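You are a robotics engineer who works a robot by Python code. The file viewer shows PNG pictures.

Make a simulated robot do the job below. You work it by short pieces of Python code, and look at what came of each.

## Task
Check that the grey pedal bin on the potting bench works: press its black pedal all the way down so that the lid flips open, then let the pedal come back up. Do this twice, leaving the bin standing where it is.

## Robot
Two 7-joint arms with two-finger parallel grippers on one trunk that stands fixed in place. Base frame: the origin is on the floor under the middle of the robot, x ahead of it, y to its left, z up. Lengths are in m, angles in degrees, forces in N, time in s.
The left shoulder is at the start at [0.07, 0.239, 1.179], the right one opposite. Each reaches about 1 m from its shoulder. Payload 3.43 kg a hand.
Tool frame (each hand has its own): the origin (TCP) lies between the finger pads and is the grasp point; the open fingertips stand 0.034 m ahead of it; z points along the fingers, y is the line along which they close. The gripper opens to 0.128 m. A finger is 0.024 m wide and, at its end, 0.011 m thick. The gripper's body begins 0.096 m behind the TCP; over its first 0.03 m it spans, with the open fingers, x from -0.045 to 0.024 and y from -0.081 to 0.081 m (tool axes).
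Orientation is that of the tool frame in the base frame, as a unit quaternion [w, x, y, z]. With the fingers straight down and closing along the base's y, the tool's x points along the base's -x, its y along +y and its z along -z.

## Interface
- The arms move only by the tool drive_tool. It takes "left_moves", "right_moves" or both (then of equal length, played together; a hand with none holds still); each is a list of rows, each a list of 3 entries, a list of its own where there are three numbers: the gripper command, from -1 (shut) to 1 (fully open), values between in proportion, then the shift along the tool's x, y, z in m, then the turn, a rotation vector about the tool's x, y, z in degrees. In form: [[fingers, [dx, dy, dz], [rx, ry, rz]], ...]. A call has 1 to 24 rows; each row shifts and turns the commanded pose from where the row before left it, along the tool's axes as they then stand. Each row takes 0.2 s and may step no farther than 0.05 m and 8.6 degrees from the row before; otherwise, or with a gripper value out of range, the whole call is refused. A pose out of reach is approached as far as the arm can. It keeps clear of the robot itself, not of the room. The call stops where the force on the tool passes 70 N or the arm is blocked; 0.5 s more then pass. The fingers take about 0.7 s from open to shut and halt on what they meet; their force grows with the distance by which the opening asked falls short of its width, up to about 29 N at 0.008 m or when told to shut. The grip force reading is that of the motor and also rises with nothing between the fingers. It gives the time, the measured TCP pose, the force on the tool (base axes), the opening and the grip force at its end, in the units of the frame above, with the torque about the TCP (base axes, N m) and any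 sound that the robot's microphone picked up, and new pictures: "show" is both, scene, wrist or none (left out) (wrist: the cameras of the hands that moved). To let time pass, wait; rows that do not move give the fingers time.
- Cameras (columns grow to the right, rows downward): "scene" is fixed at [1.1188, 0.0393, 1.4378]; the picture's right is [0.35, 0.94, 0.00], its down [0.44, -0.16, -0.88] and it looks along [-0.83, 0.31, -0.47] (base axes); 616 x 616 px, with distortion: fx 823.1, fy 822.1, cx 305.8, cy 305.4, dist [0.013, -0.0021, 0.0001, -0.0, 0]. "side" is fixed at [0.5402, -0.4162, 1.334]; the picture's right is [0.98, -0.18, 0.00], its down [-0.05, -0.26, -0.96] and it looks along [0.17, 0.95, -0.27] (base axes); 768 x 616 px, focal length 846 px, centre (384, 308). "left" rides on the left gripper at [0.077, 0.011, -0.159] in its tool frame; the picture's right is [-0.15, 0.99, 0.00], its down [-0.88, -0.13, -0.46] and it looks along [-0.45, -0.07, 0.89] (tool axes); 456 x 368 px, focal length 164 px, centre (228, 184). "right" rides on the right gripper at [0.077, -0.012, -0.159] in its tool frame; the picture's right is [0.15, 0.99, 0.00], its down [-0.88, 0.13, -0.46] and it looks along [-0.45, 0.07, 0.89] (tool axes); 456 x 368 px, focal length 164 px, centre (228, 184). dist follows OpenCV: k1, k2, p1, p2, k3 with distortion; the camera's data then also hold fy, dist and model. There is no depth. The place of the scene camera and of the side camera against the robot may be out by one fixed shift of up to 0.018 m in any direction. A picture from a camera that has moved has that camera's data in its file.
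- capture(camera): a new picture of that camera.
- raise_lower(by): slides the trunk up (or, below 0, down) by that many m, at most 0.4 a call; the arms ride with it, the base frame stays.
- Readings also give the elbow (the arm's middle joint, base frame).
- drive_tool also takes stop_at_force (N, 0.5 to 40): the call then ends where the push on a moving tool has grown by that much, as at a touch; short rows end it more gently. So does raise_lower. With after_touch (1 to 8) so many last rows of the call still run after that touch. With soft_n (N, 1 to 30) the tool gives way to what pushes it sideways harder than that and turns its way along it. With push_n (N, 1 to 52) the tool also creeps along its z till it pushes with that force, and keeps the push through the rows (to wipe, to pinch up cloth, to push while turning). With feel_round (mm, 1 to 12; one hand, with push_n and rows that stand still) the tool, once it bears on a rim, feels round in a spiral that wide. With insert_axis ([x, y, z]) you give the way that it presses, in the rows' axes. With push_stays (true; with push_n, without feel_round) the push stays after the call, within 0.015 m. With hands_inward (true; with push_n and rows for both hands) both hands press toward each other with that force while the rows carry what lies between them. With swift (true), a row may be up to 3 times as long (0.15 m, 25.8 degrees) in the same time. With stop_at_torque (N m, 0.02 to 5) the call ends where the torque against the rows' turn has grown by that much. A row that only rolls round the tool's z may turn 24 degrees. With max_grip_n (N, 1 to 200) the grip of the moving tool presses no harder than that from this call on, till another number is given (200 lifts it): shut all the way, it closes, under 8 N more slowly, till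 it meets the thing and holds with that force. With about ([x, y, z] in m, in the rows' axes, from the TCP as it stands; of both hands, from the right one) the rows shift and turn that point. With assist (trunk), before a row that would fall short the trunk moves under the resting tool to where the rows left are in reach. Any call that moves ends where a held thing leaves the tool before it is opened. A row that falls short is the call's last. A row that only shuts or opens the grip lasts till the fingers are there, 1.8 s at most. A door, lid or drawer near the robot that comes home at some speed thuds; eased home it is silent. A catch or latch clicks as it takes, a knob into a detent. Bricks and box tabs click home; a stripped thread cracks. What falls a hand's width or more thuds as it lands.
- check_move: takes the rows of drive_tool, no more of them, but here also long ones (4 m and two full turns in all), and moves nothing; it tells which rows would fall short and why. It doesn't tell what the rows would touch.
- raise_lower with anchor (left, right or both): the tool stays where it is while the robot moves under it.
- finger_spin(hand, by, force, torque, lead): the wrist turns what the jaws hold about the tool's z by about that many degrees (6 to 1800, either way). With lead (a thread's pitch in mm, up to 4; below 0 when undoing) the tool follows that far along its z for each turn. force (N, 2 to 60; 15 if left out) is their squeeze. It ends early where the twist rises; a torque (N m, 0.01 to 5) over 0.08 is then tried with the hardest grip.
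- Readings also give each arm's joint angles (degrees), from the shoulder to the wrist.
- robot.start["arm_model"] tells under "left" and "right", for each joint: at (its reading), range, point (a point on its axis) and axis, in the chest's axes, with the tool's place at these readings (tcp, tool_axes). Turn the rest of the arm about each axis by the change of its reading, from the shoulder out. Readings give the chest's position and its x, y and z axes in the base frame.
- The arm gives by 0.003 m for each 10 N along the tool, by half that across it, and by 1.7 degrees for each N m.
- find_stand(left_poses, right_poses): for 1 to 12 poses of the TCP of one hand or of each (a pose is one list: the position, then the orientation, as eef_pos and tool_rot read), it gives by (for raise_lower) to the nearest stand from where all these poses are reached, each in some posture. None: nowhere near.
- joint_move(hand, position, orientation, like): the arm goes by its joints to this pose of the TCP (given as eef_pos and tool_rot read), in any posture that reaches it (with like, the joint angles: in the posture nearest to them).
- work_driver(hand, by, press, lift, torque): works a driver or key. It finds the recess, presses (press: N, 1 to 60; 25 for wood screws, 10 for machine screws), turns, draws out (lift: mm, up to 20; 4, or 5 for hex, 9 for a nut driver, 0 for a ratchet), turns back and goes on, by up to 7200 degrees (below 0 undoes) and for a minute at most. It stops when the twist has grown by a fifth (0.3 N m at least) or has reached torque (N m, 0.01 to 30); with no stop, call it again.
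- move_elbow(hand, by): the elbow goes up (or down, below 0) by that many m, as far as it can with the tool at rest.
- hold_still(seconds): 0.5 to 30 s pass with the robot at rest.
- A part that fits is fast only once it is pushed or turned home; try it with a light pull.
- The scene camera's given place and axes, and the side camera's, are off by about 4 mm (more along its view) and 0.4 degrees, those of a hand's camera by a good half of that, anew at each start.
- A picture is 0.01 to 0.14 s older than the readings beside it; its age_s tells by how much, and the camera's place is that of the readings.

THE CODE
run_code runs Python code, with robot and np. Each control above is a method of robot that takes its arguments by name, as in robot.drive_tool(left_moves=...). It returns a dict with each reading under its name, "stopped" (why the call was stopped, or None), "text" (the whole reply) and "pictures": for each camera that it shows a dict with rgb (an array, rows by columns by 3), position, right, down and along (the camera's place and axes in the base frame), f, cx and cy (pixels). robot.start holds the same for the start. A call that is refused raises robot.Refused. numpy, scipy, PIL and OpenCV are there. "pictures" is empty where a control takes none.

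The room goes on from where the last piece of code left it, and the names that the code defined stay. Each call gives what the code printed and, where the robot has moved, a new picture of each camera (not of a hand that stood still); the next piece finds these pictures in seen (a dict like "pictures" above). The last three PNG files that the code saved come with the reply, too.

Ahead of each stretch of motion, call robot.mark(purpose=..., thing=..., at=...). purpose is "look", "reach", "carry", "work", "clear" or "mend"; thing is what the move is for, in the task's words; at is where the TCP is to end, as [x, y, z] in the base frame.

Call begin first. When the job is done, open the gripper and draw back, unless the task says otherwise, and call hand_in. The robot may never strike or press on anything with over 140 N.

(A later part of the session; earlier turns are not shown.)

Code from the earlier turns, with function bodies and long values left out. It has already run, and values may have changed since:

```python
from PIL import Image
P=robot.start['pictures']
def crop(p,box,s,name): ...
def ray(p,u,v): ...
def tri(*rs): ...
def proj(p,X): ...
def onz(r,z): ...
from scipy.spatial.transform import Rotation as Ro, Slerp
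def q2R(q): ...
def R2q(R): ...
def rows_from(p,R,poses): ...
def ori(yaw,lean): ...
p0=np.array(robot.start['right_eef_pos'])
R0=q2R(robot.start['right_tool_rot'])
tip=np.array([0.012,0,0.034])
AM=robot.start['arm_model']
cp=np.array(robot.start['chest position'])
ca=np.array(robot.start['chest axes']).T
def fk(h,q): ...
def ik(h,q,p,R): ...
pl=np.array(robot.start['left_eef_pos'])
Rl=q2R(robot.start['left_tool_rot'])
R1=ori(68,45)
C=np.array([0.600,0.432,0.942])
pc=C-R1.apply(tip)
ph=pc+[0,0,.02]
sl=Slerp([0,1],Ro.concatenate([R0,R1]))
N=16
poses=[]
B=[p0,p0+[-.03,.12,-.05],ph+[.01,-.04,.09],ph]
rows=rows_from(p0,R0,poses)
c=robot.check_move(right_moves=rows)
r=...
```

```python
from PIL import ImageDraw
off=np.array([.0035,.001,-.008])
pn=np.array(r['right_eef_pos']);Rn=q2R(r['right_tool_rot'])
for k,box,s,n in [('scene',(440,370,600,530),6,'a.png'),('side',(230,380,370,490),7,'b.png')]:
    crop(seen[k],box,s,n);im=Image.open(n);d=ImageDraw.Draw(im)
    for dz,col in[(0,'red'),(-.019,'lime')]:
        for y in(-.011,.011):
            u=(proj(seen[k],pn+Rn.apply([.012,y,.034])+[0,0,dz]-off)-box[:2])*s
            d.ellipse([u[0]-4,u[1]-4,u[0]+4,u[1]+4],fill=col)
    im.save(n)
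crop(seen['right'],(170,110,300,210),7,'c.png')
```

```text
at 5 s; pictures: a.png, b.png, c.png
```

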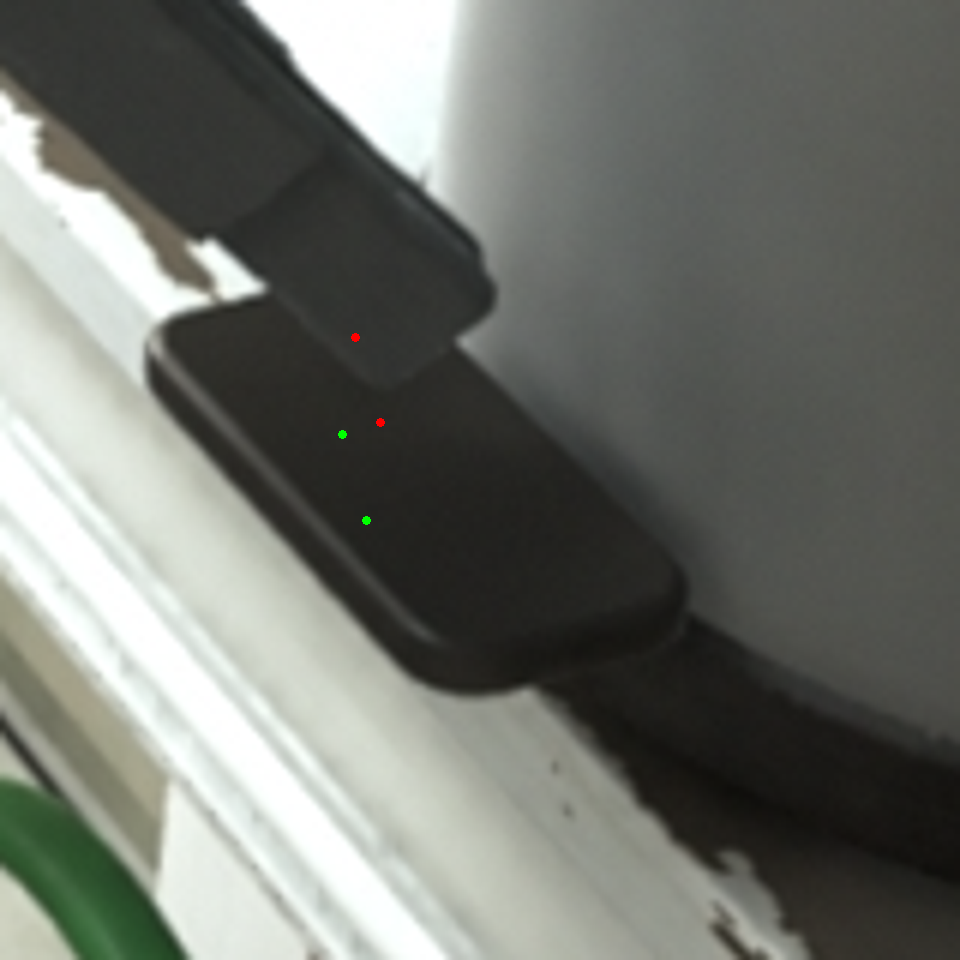

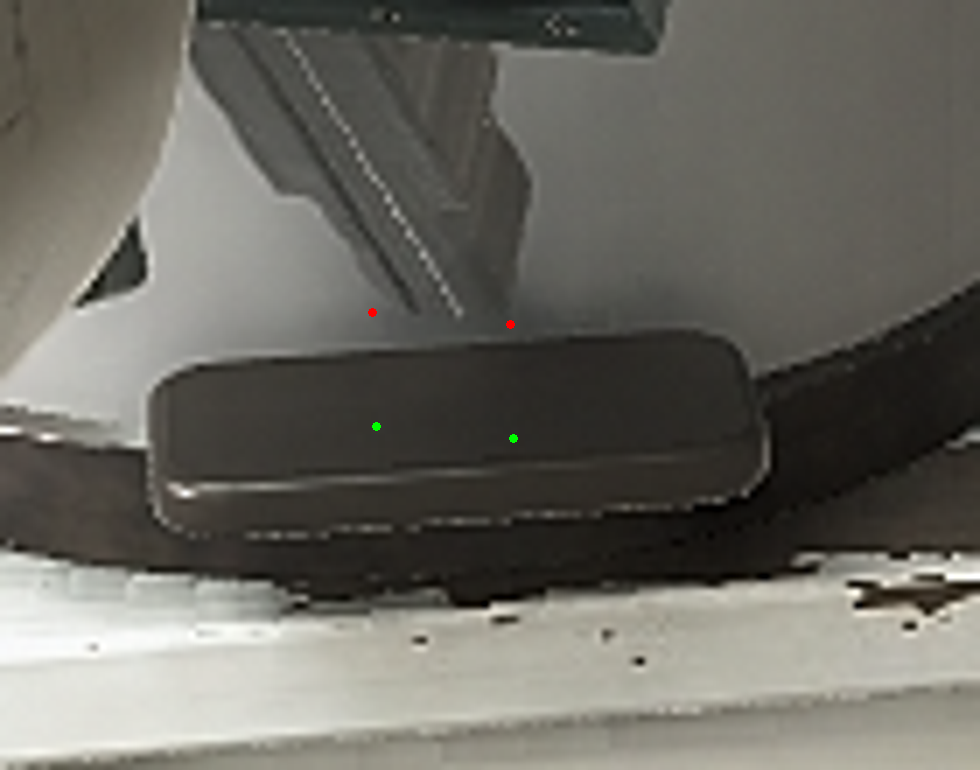

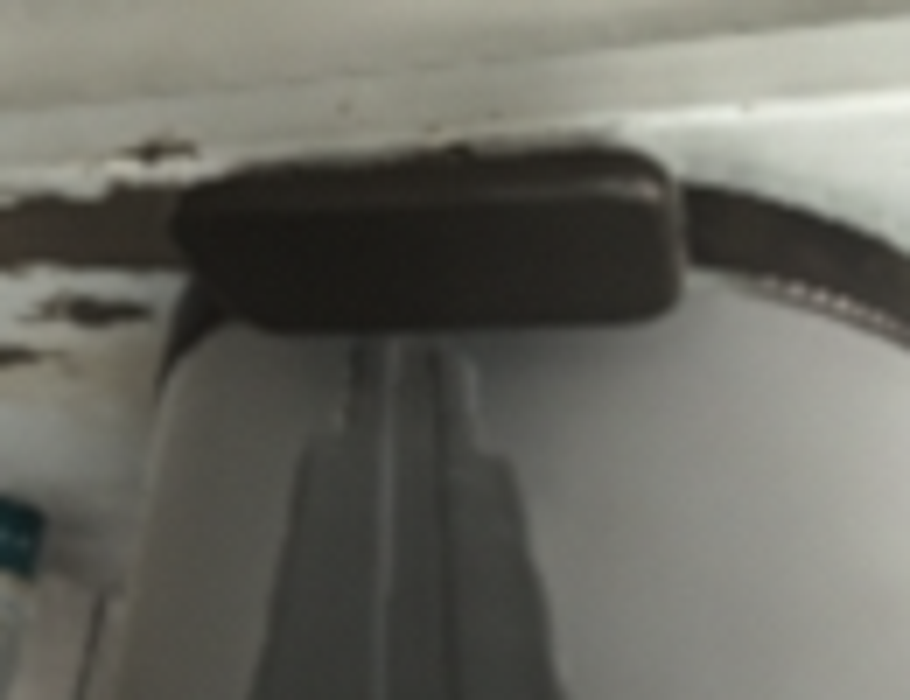

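```python
def vrows(d,n): return [[-1,R1.inv().apply(np.array(d)/n).tolist(),[0,0,0]] for _ in range(n)]
def brief(r): print('\n'.join(l for l in r['text'].split('\n') if not l.startswith(('left_','chest','trunk'))),'\nstopped:',r['stopped'])
robot.mark(purpose='work',thing='black pedal of the grey pedal bin',at=(pn+[0,0.001,-.046]).tolist())
r=robot.drive_tool(right_moves=vrows([0,0.001,-.046],12),stop_at_force=20);brief(r)
```

```text
time: 7.6
right_eef_pos: [0.5905, 0.4177, 0.9525]
right_tool_rot: [0.32, -0.516, 0.764, 0.218]
right_ft_force: [0.0, -0.4, 8.4]
right_ft_torque: [0.09, -0.06, 0.03]
right_gripper_width: 0.0
right_gripper_force: 22.5
right_joint angles: [85.6, -18.5, -93.9, 66.2, -110.6, 42.9, -154.8]
right_elbow: [0.4651, -0.073, 1.1477]
right joints allow a turn about the tool's z of: [160.0, -20.0]
heard: click 
stopped: None
at 8 s; pictures: scene, right, side
```

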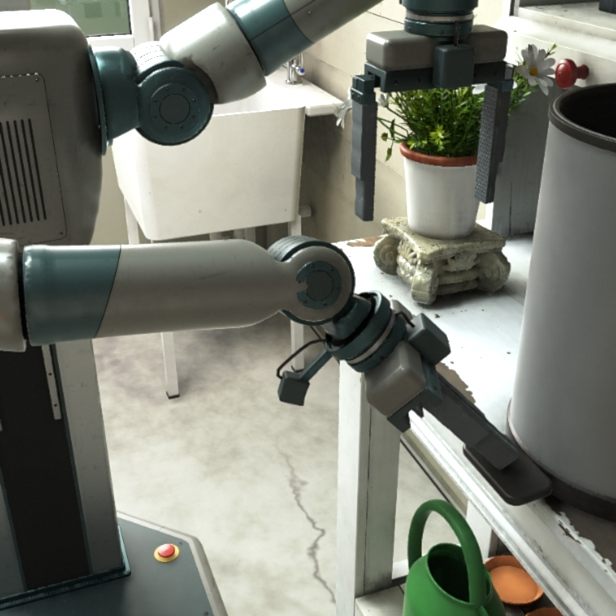

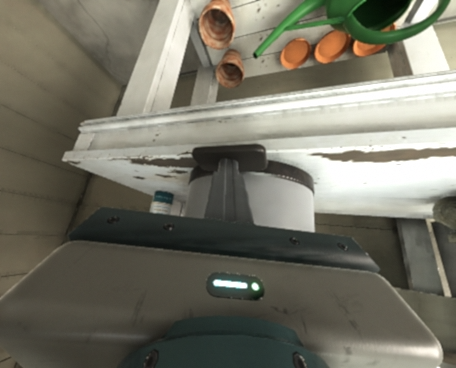

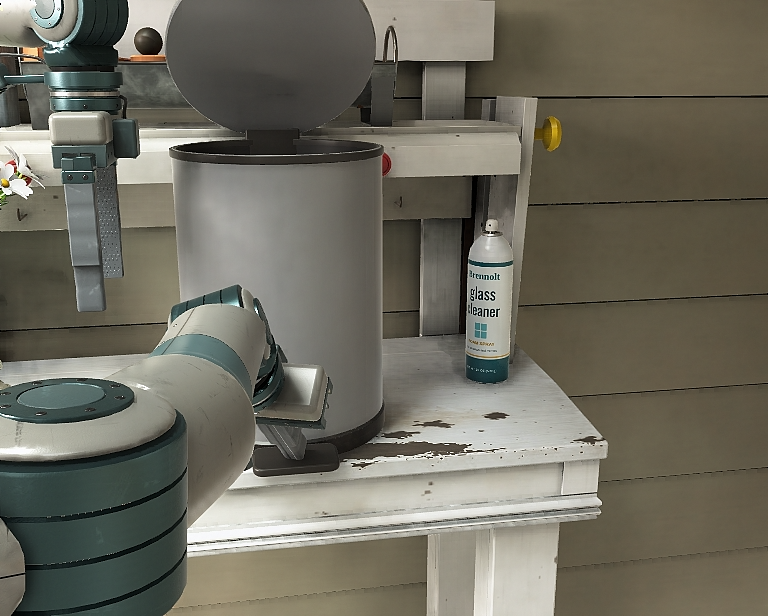

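```python
pn=np.array(r['right_eef_pos'])
robot.mark(purpose='work',thing='black pedal of the grey pedal bin',at=(pn+[0,0.001,-.015]).tolist())
r=robot.drive_tool(right_moves=vrows([0,0.001,-.018],9),stop_at_force=8);brief(r)
```

```text
time: 9.7
right_eef_pos: [0.5917, 0.4171, 0.9473]
right_tool_rot: [0.323, -0.515, 0.764, 0.216]
right_ft_force: [1.2, 0.2, 2.7]
right_ft_torque: [0.05, 0.0, 0.03]
right_gripper_width: 0.0
right_gripper_force: 22.5
right_joint angles: [85.3, -18.4, -94.4, 66.6, -111.7, 42.5, -154.0]
right_elbow: [0.4668, -0.0737, 1.1418]
right joints allow a turn about the tool's z of: [160.0, -20.0]
stopped in row 7 (right hand): the force on the tool changed by as much as was asked; the commanded pose now lies on the row's line, as far along as the tool got 
stopped: stopped in row 7 (right hand): the force on the tool changed by as much as was asked; the commanded pose now lies on the row's line, as far along as the tool got
at 10 s; pictures: scene, right, side
```

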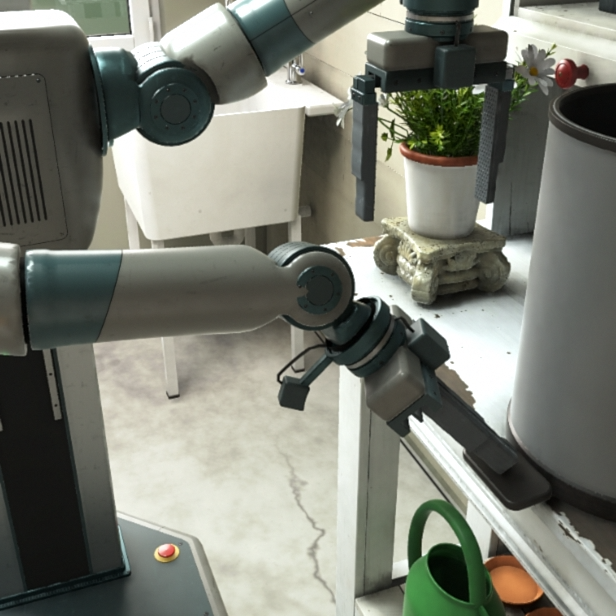

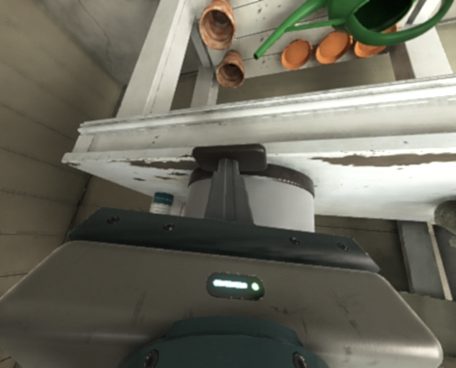

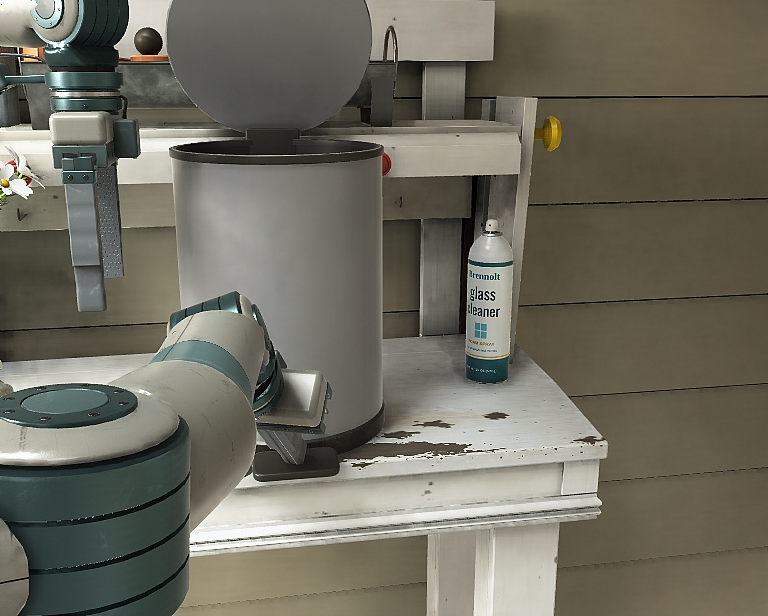

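```python
open1=seen
def lidfit(p,name):
    box=(130,0,430,200);s=4
    crop(p,box,s,name);im=Image.open(name);d=ImageDraw.Draw(im)
    H=np.array([.598,.712,1.256])
    for a,col in[(55,'red'),(65,'yellow'),(75,'lime'),(85,'cyan')]:
        e=np.array([0,-np.cos(np.radians(a)),np.sin(np.radians(a))])
        for t in np.linspace(0,2*np.pi,90):
            u=(proj(p,H+e*(.127+.123*np.sin(t))+[.123*np.cos(t),0,0])-box[:2])*s
            d.ellipse([u[0]-1.5,u[1]-1.5,u[0]+1.5,u[1]+1.5],fill=col)
    im.save(name)
lidfit(seen['side'],'a.png')
crop(seen['scene'],(440,390,616,550),6,'b.png')
Image.fromarray(np.clip(np.abs(seen['side']['rgb'].astype(int)-P['side']['rgb'])*3,0,255).astype('uint8')).save('c.png')
```

```text
at 10 s; pictures: a.png, b.png, c.png
```

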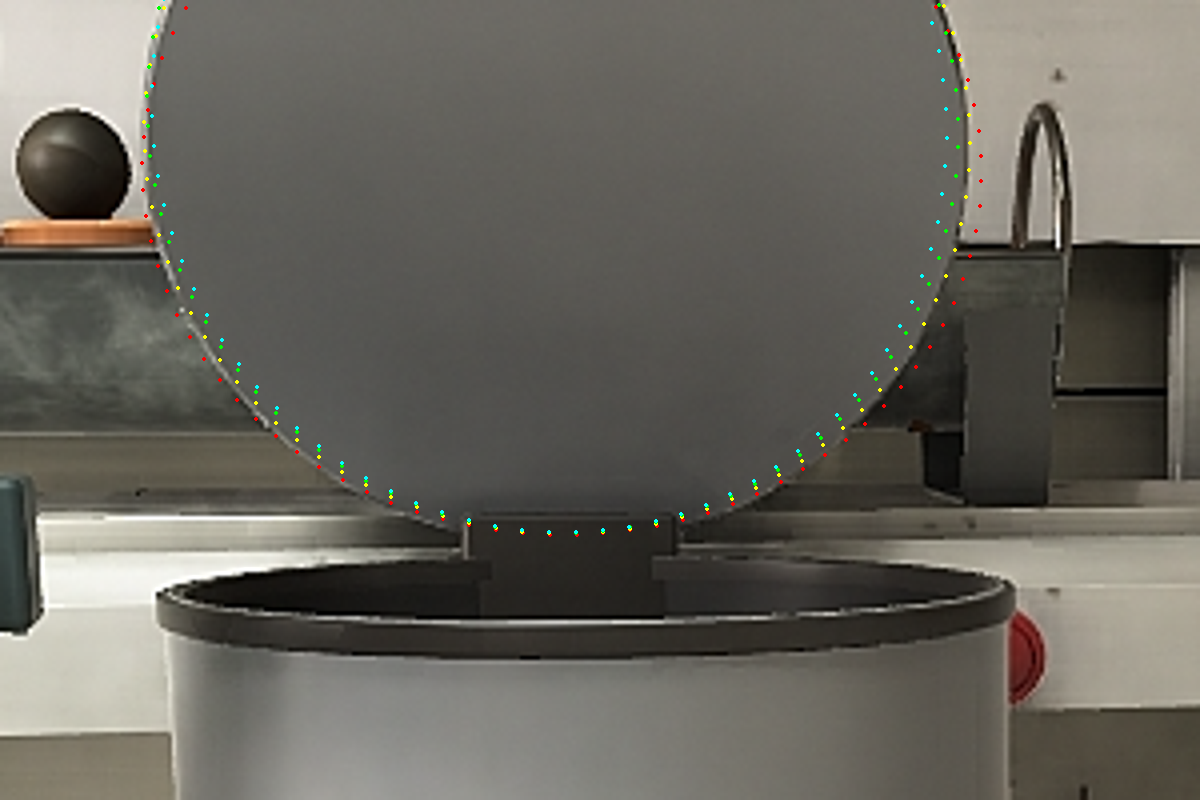

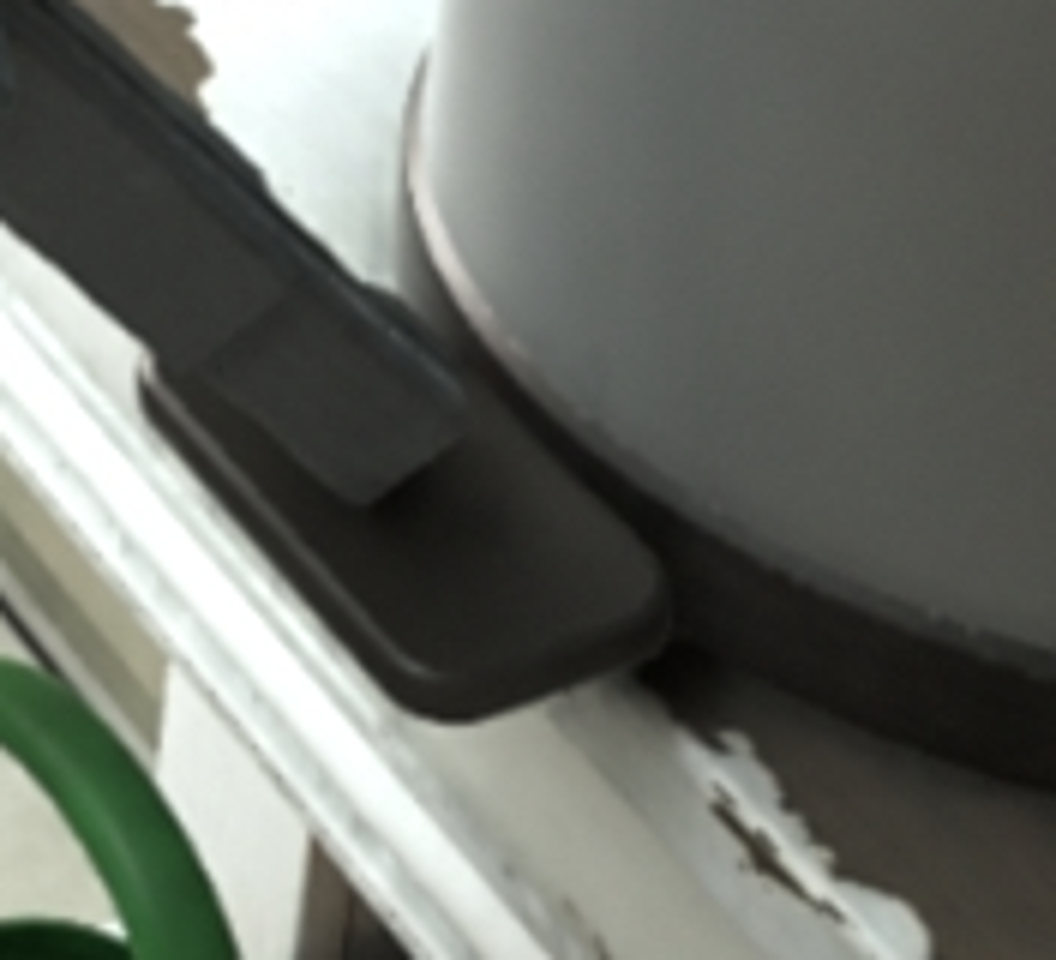

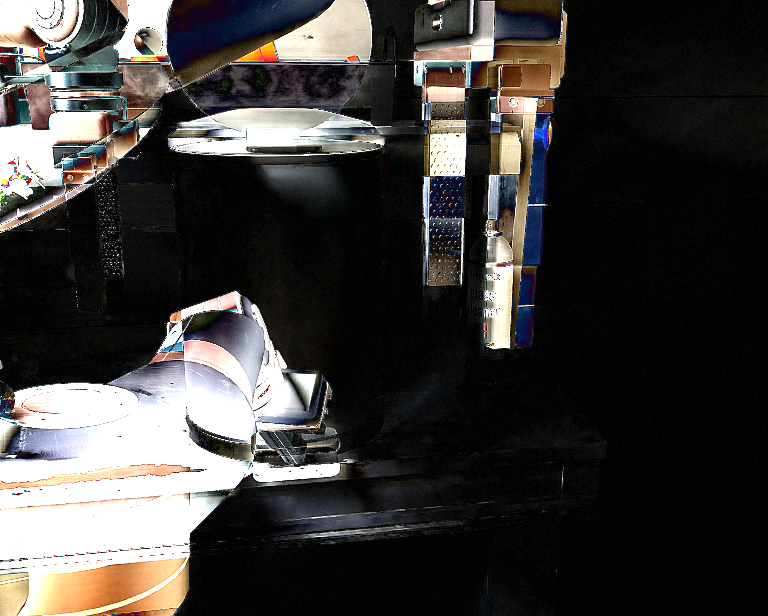

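```python
pn=np.array(r['right_eef_pos'])
robot.mark(purpose='work',thing='black pedal of the grey pedal bin',at=(pn+[0,0,-.003]).tolist())
r=robot.drive_tool(right_moves=vrows([0,0,-.008],4),stop_at_force=20);brief(r)
lidfit(robot.capture(camera='side')['pictures']['side'],'a.png')
```

```text
time: 11.1
right_eef_pos: [0.5914, 0.4168, 0.947]
right_tool_rot: [0.325, -0.516, 0.762, 0.217]
right_ft_force: [1.6, 1.2, 18.4]
right_ft_torque: [0.33, -0.12, -0.06]
right_gripper_width: 0.0
right_gripper_force: 22.2
right_joint angles: [85.0, -18.5, -94.6, 66.3, -111.9, 42.1, -154.0]
right_elbow: [0.4622, -0.0691, 1.1405]
right joints allow a turn about the tool's z of: [150.0, -20.0] 
stopped: None
at 11 s; pictures: scene, side, a.png
```

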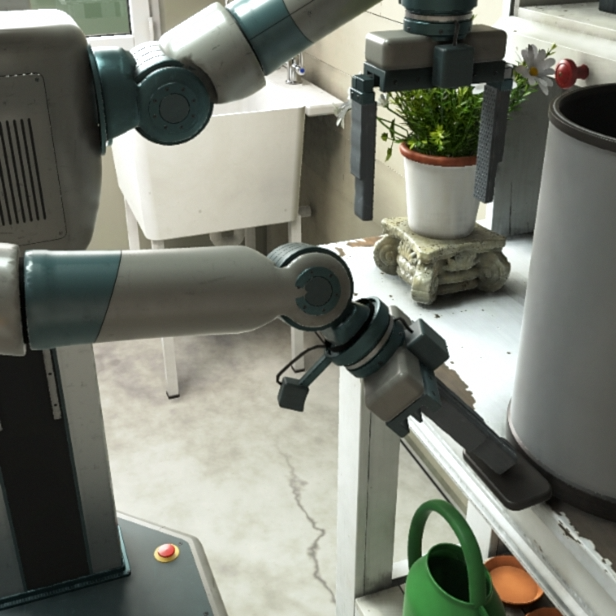

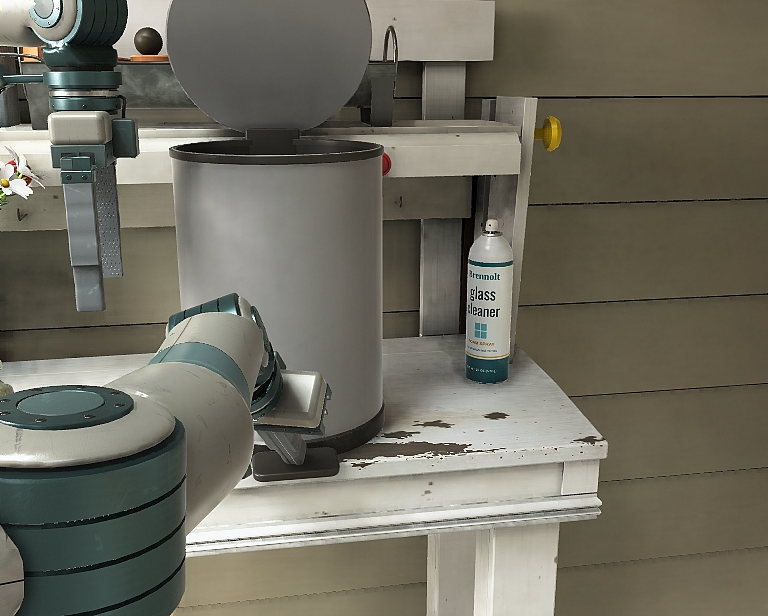

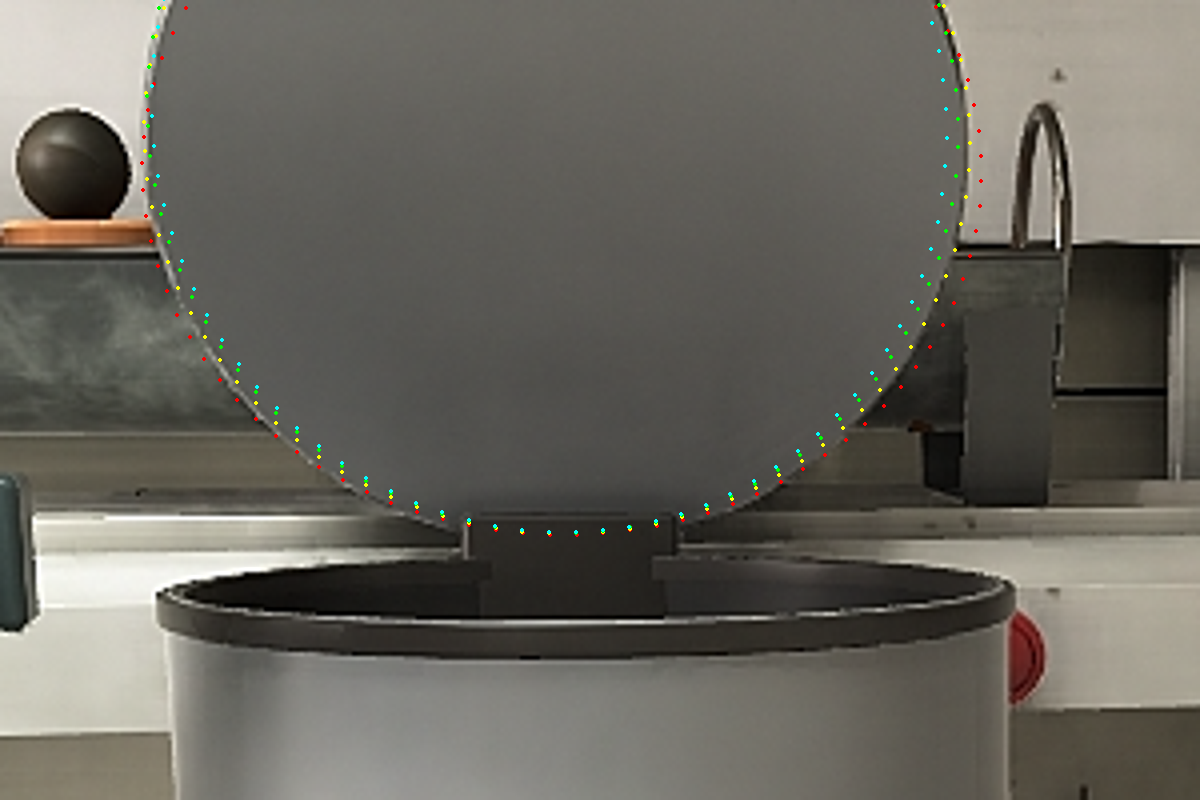

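```python
pn=np.array(r['right_eef_pos'])
robot.mark(purpose='work',thing='black pedal of the grey pedal bin',at=[0.592,0.418,0.984])
r=robot.drive_tool(right_moves=vrows([0,0,.046],10));brief(r)
```

```text
time: 13.4
right_eef_pos: [0.5901, 0.4195, 0.9863]
right_tool_rot: [0.318, -0.517, 0.765, 0.214]
right_ft_force: [-0.2, -0.7, 0.1]
right_ft_torque: [0.02, 0.03, -0.01]
right_gripper_width: 0.0
right_gripper_force: 23.1
right_joint angles: [88.7, -18.6, -92.4, 67.0, -108.3, 45.3, -154.8]
right_elbow: [0.4654, -0.0746, 1.1696]
right joints allow a turn about the tool's z of: [170.0, -20.0]
heard: thud 
stopped: None
at 13 s; pictures: scene, right, side
```

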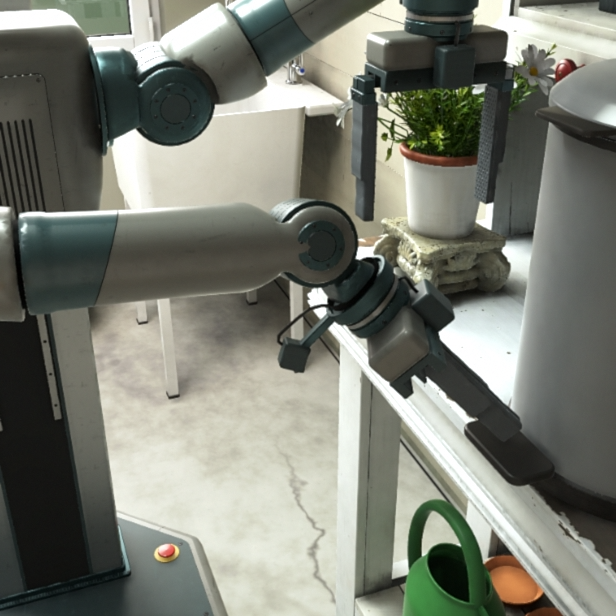

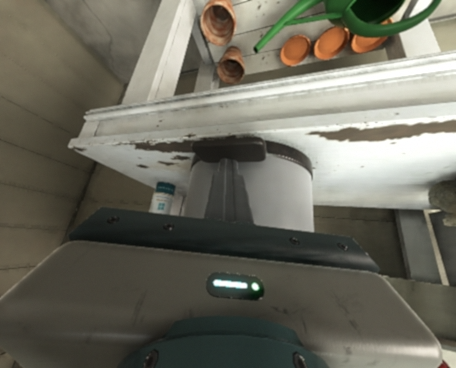

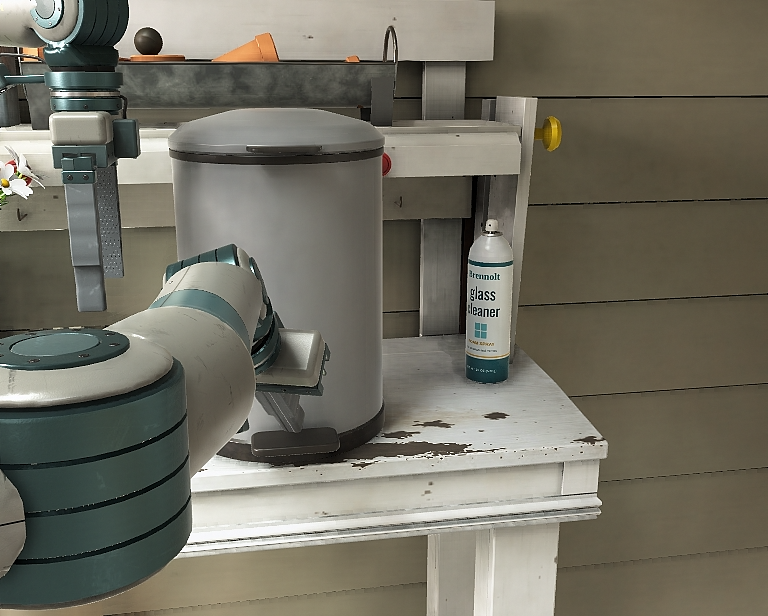

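```python
robot.mark(purpose='work',thing='black pedal of the grey pedal bin',at=[0.591,0.417,0.947])
r=robot.drive_tool(right_moves=vrows([0,0,-.046],11),stop_at_force=25);brief(r)
lidfit(robot.capture(camera='side')['pictures']['side'],'a.png')
```

```text
time: 16.0
right_eef_pos: [0.5913, 0.4176, 0.9473]
right_tool_rot: [0.325, -0.516, 0.762, 0.218]
right_ft_force: [0.9, 0.3, 19.2]
right_ft_torque: [0.27, -0.1, -0.05]
right_gripper_width: 0.0
right_gripper_force: 22.9
right_joint angles: [85.2, -18.6, -94.9, 66.2, -111.7, 41.9, -153.9]
right_elbow: [0.461, -0.0721, 1.146]
right joints allow a turn about the tool's z of: [150.0, -20.0]
heard: click 
stopped: None
at 16 s; pictures: scene, right, side, a.png
```

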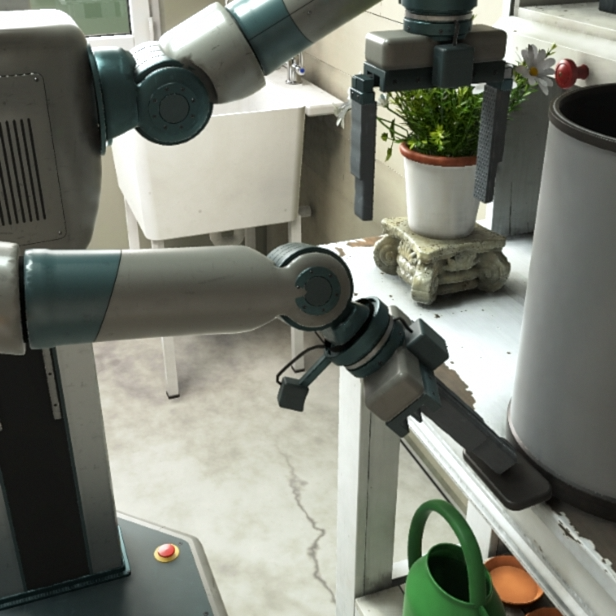

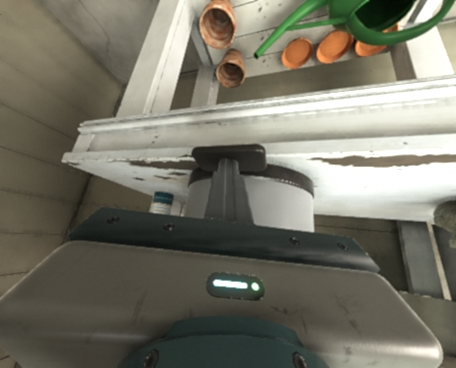

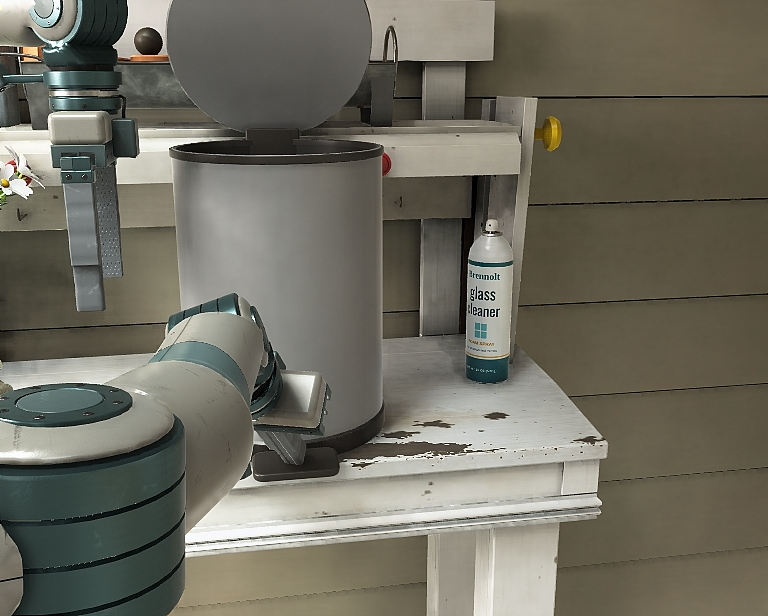

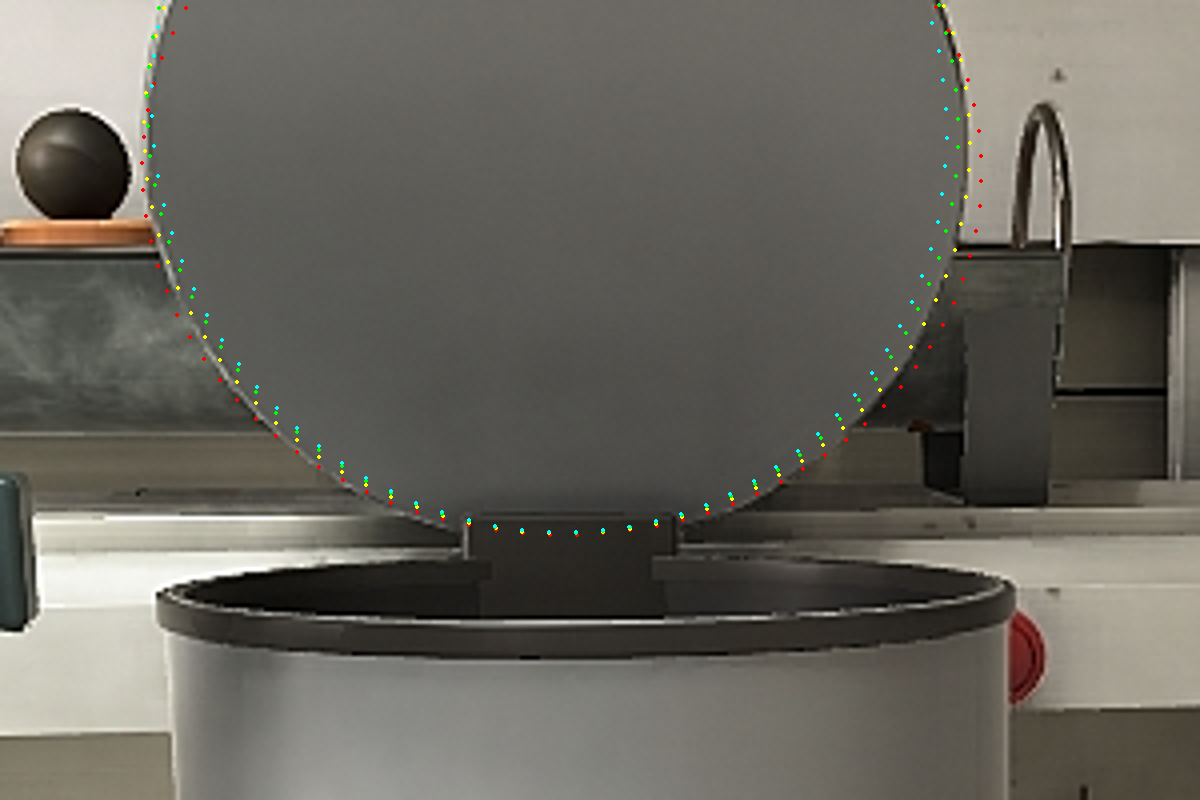

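```python
robot.mark(purpose='work',thing='black pedal of the grey pedal bin',at=[0.591,0.419,0.986])
r=robot.drive_tool(right_moves=vrows([0,0,.02],4)+vrows([0,0,.016],11)+vrows([0,0,.01],2));brief(r)
pn=np.array(r['right_eef_pos'])
d=np.array([0.0,-.16,.08]);w=np.array([1,2,3,3,3,2,1.]);w/=w.sum()
rows=[[g,R1.inv().apply(d*k).tolist(),[0,0,0]] for g,k in zip([-1,0,1,1,1,1,1],w)]
c=robot.check_move(right_moves=rows);print(c['text'])
if r['stopped'] is None and 'every row is in reach' in c['text']:
    robot.mark(purpose='clear',thing='grey pedal bin',at=(pn+d).tolist())
    r=robot.drive_tool(right_moves=rows);brief(r)
e=robot.capture(camera='scene')['pictures']['scene']
Image.fromarray(np.clip(np.abs(e['rgb'].astype(int)-P['scene']['rgb'])*3,0,255).astype('uint8')).save('c.png')
```

```text
time: 19.9
right_eef_pos: [0.5942, 0.4191, 0.9855]
right_tool_rot: [0.319, -0.516, 0.765, 0.215]
right_ft_force: [0.2, -0.5, -0.2]
right_ft_torque: [0.0, 0.01, 0.01]
right_gripper_width: 0.0
right_gripper_force: 22.2
right_joint angles: [88.7, -18.6, -92.6, 66.5, -107.6, 44.8, -155.4]
right_elbow: [0.4658, -0.0715, 1.1677]
right joints allow a turn about the tool's z of: [180.0, -20.0]
heard: thud 
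stopped: None
every row is in reach
time: 21.7
right_eef_pos: [0.594, 0.2551, 1.0653]
right_tool_rot: [0.316, -0.516, 0.766, 0.216]
right_ft_force: [-0.1, 0.1, 0.2]
right_ft_torque: [0.02, -0.01, 0.0]
right_gripper_width: 0.1277
right_gripper_force: 0.2
right_joint angles: [95.3, 4.2, -88.2, 94.3, -104.9, 50.6, -150.6]
right_elbow: [0.4977, -0.2389, 1.2206]
right joints allow a turn about the tool's z of: [350.0, -20.0] 
stopped: None
at 22 s; pictures: scene, right, side, c.png
```

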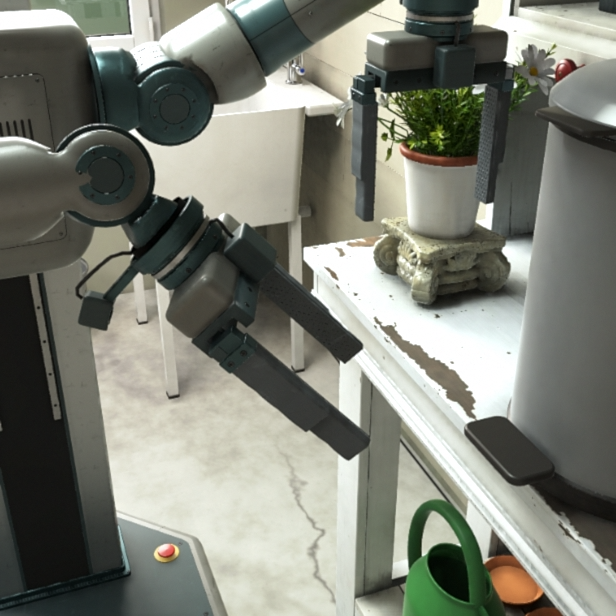

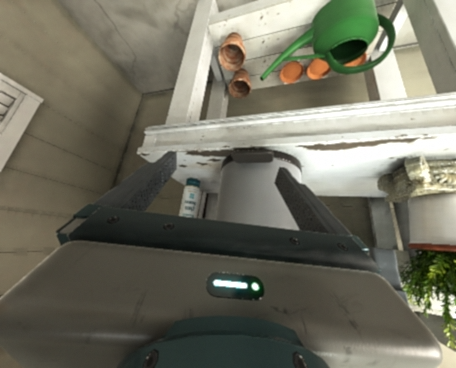

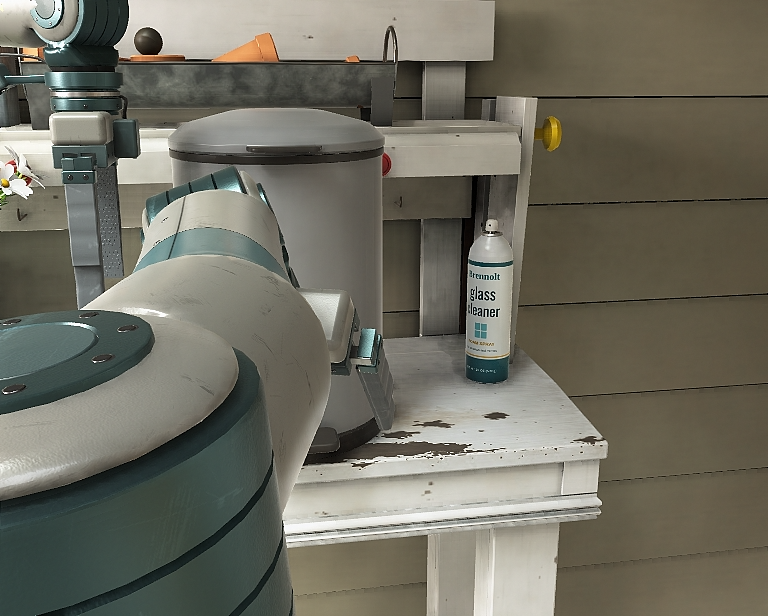

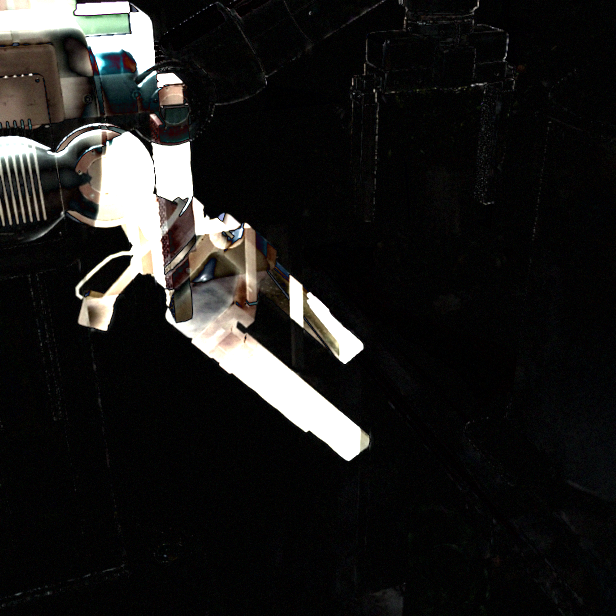

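Request:
hand_in()

```text
Handed in.
```

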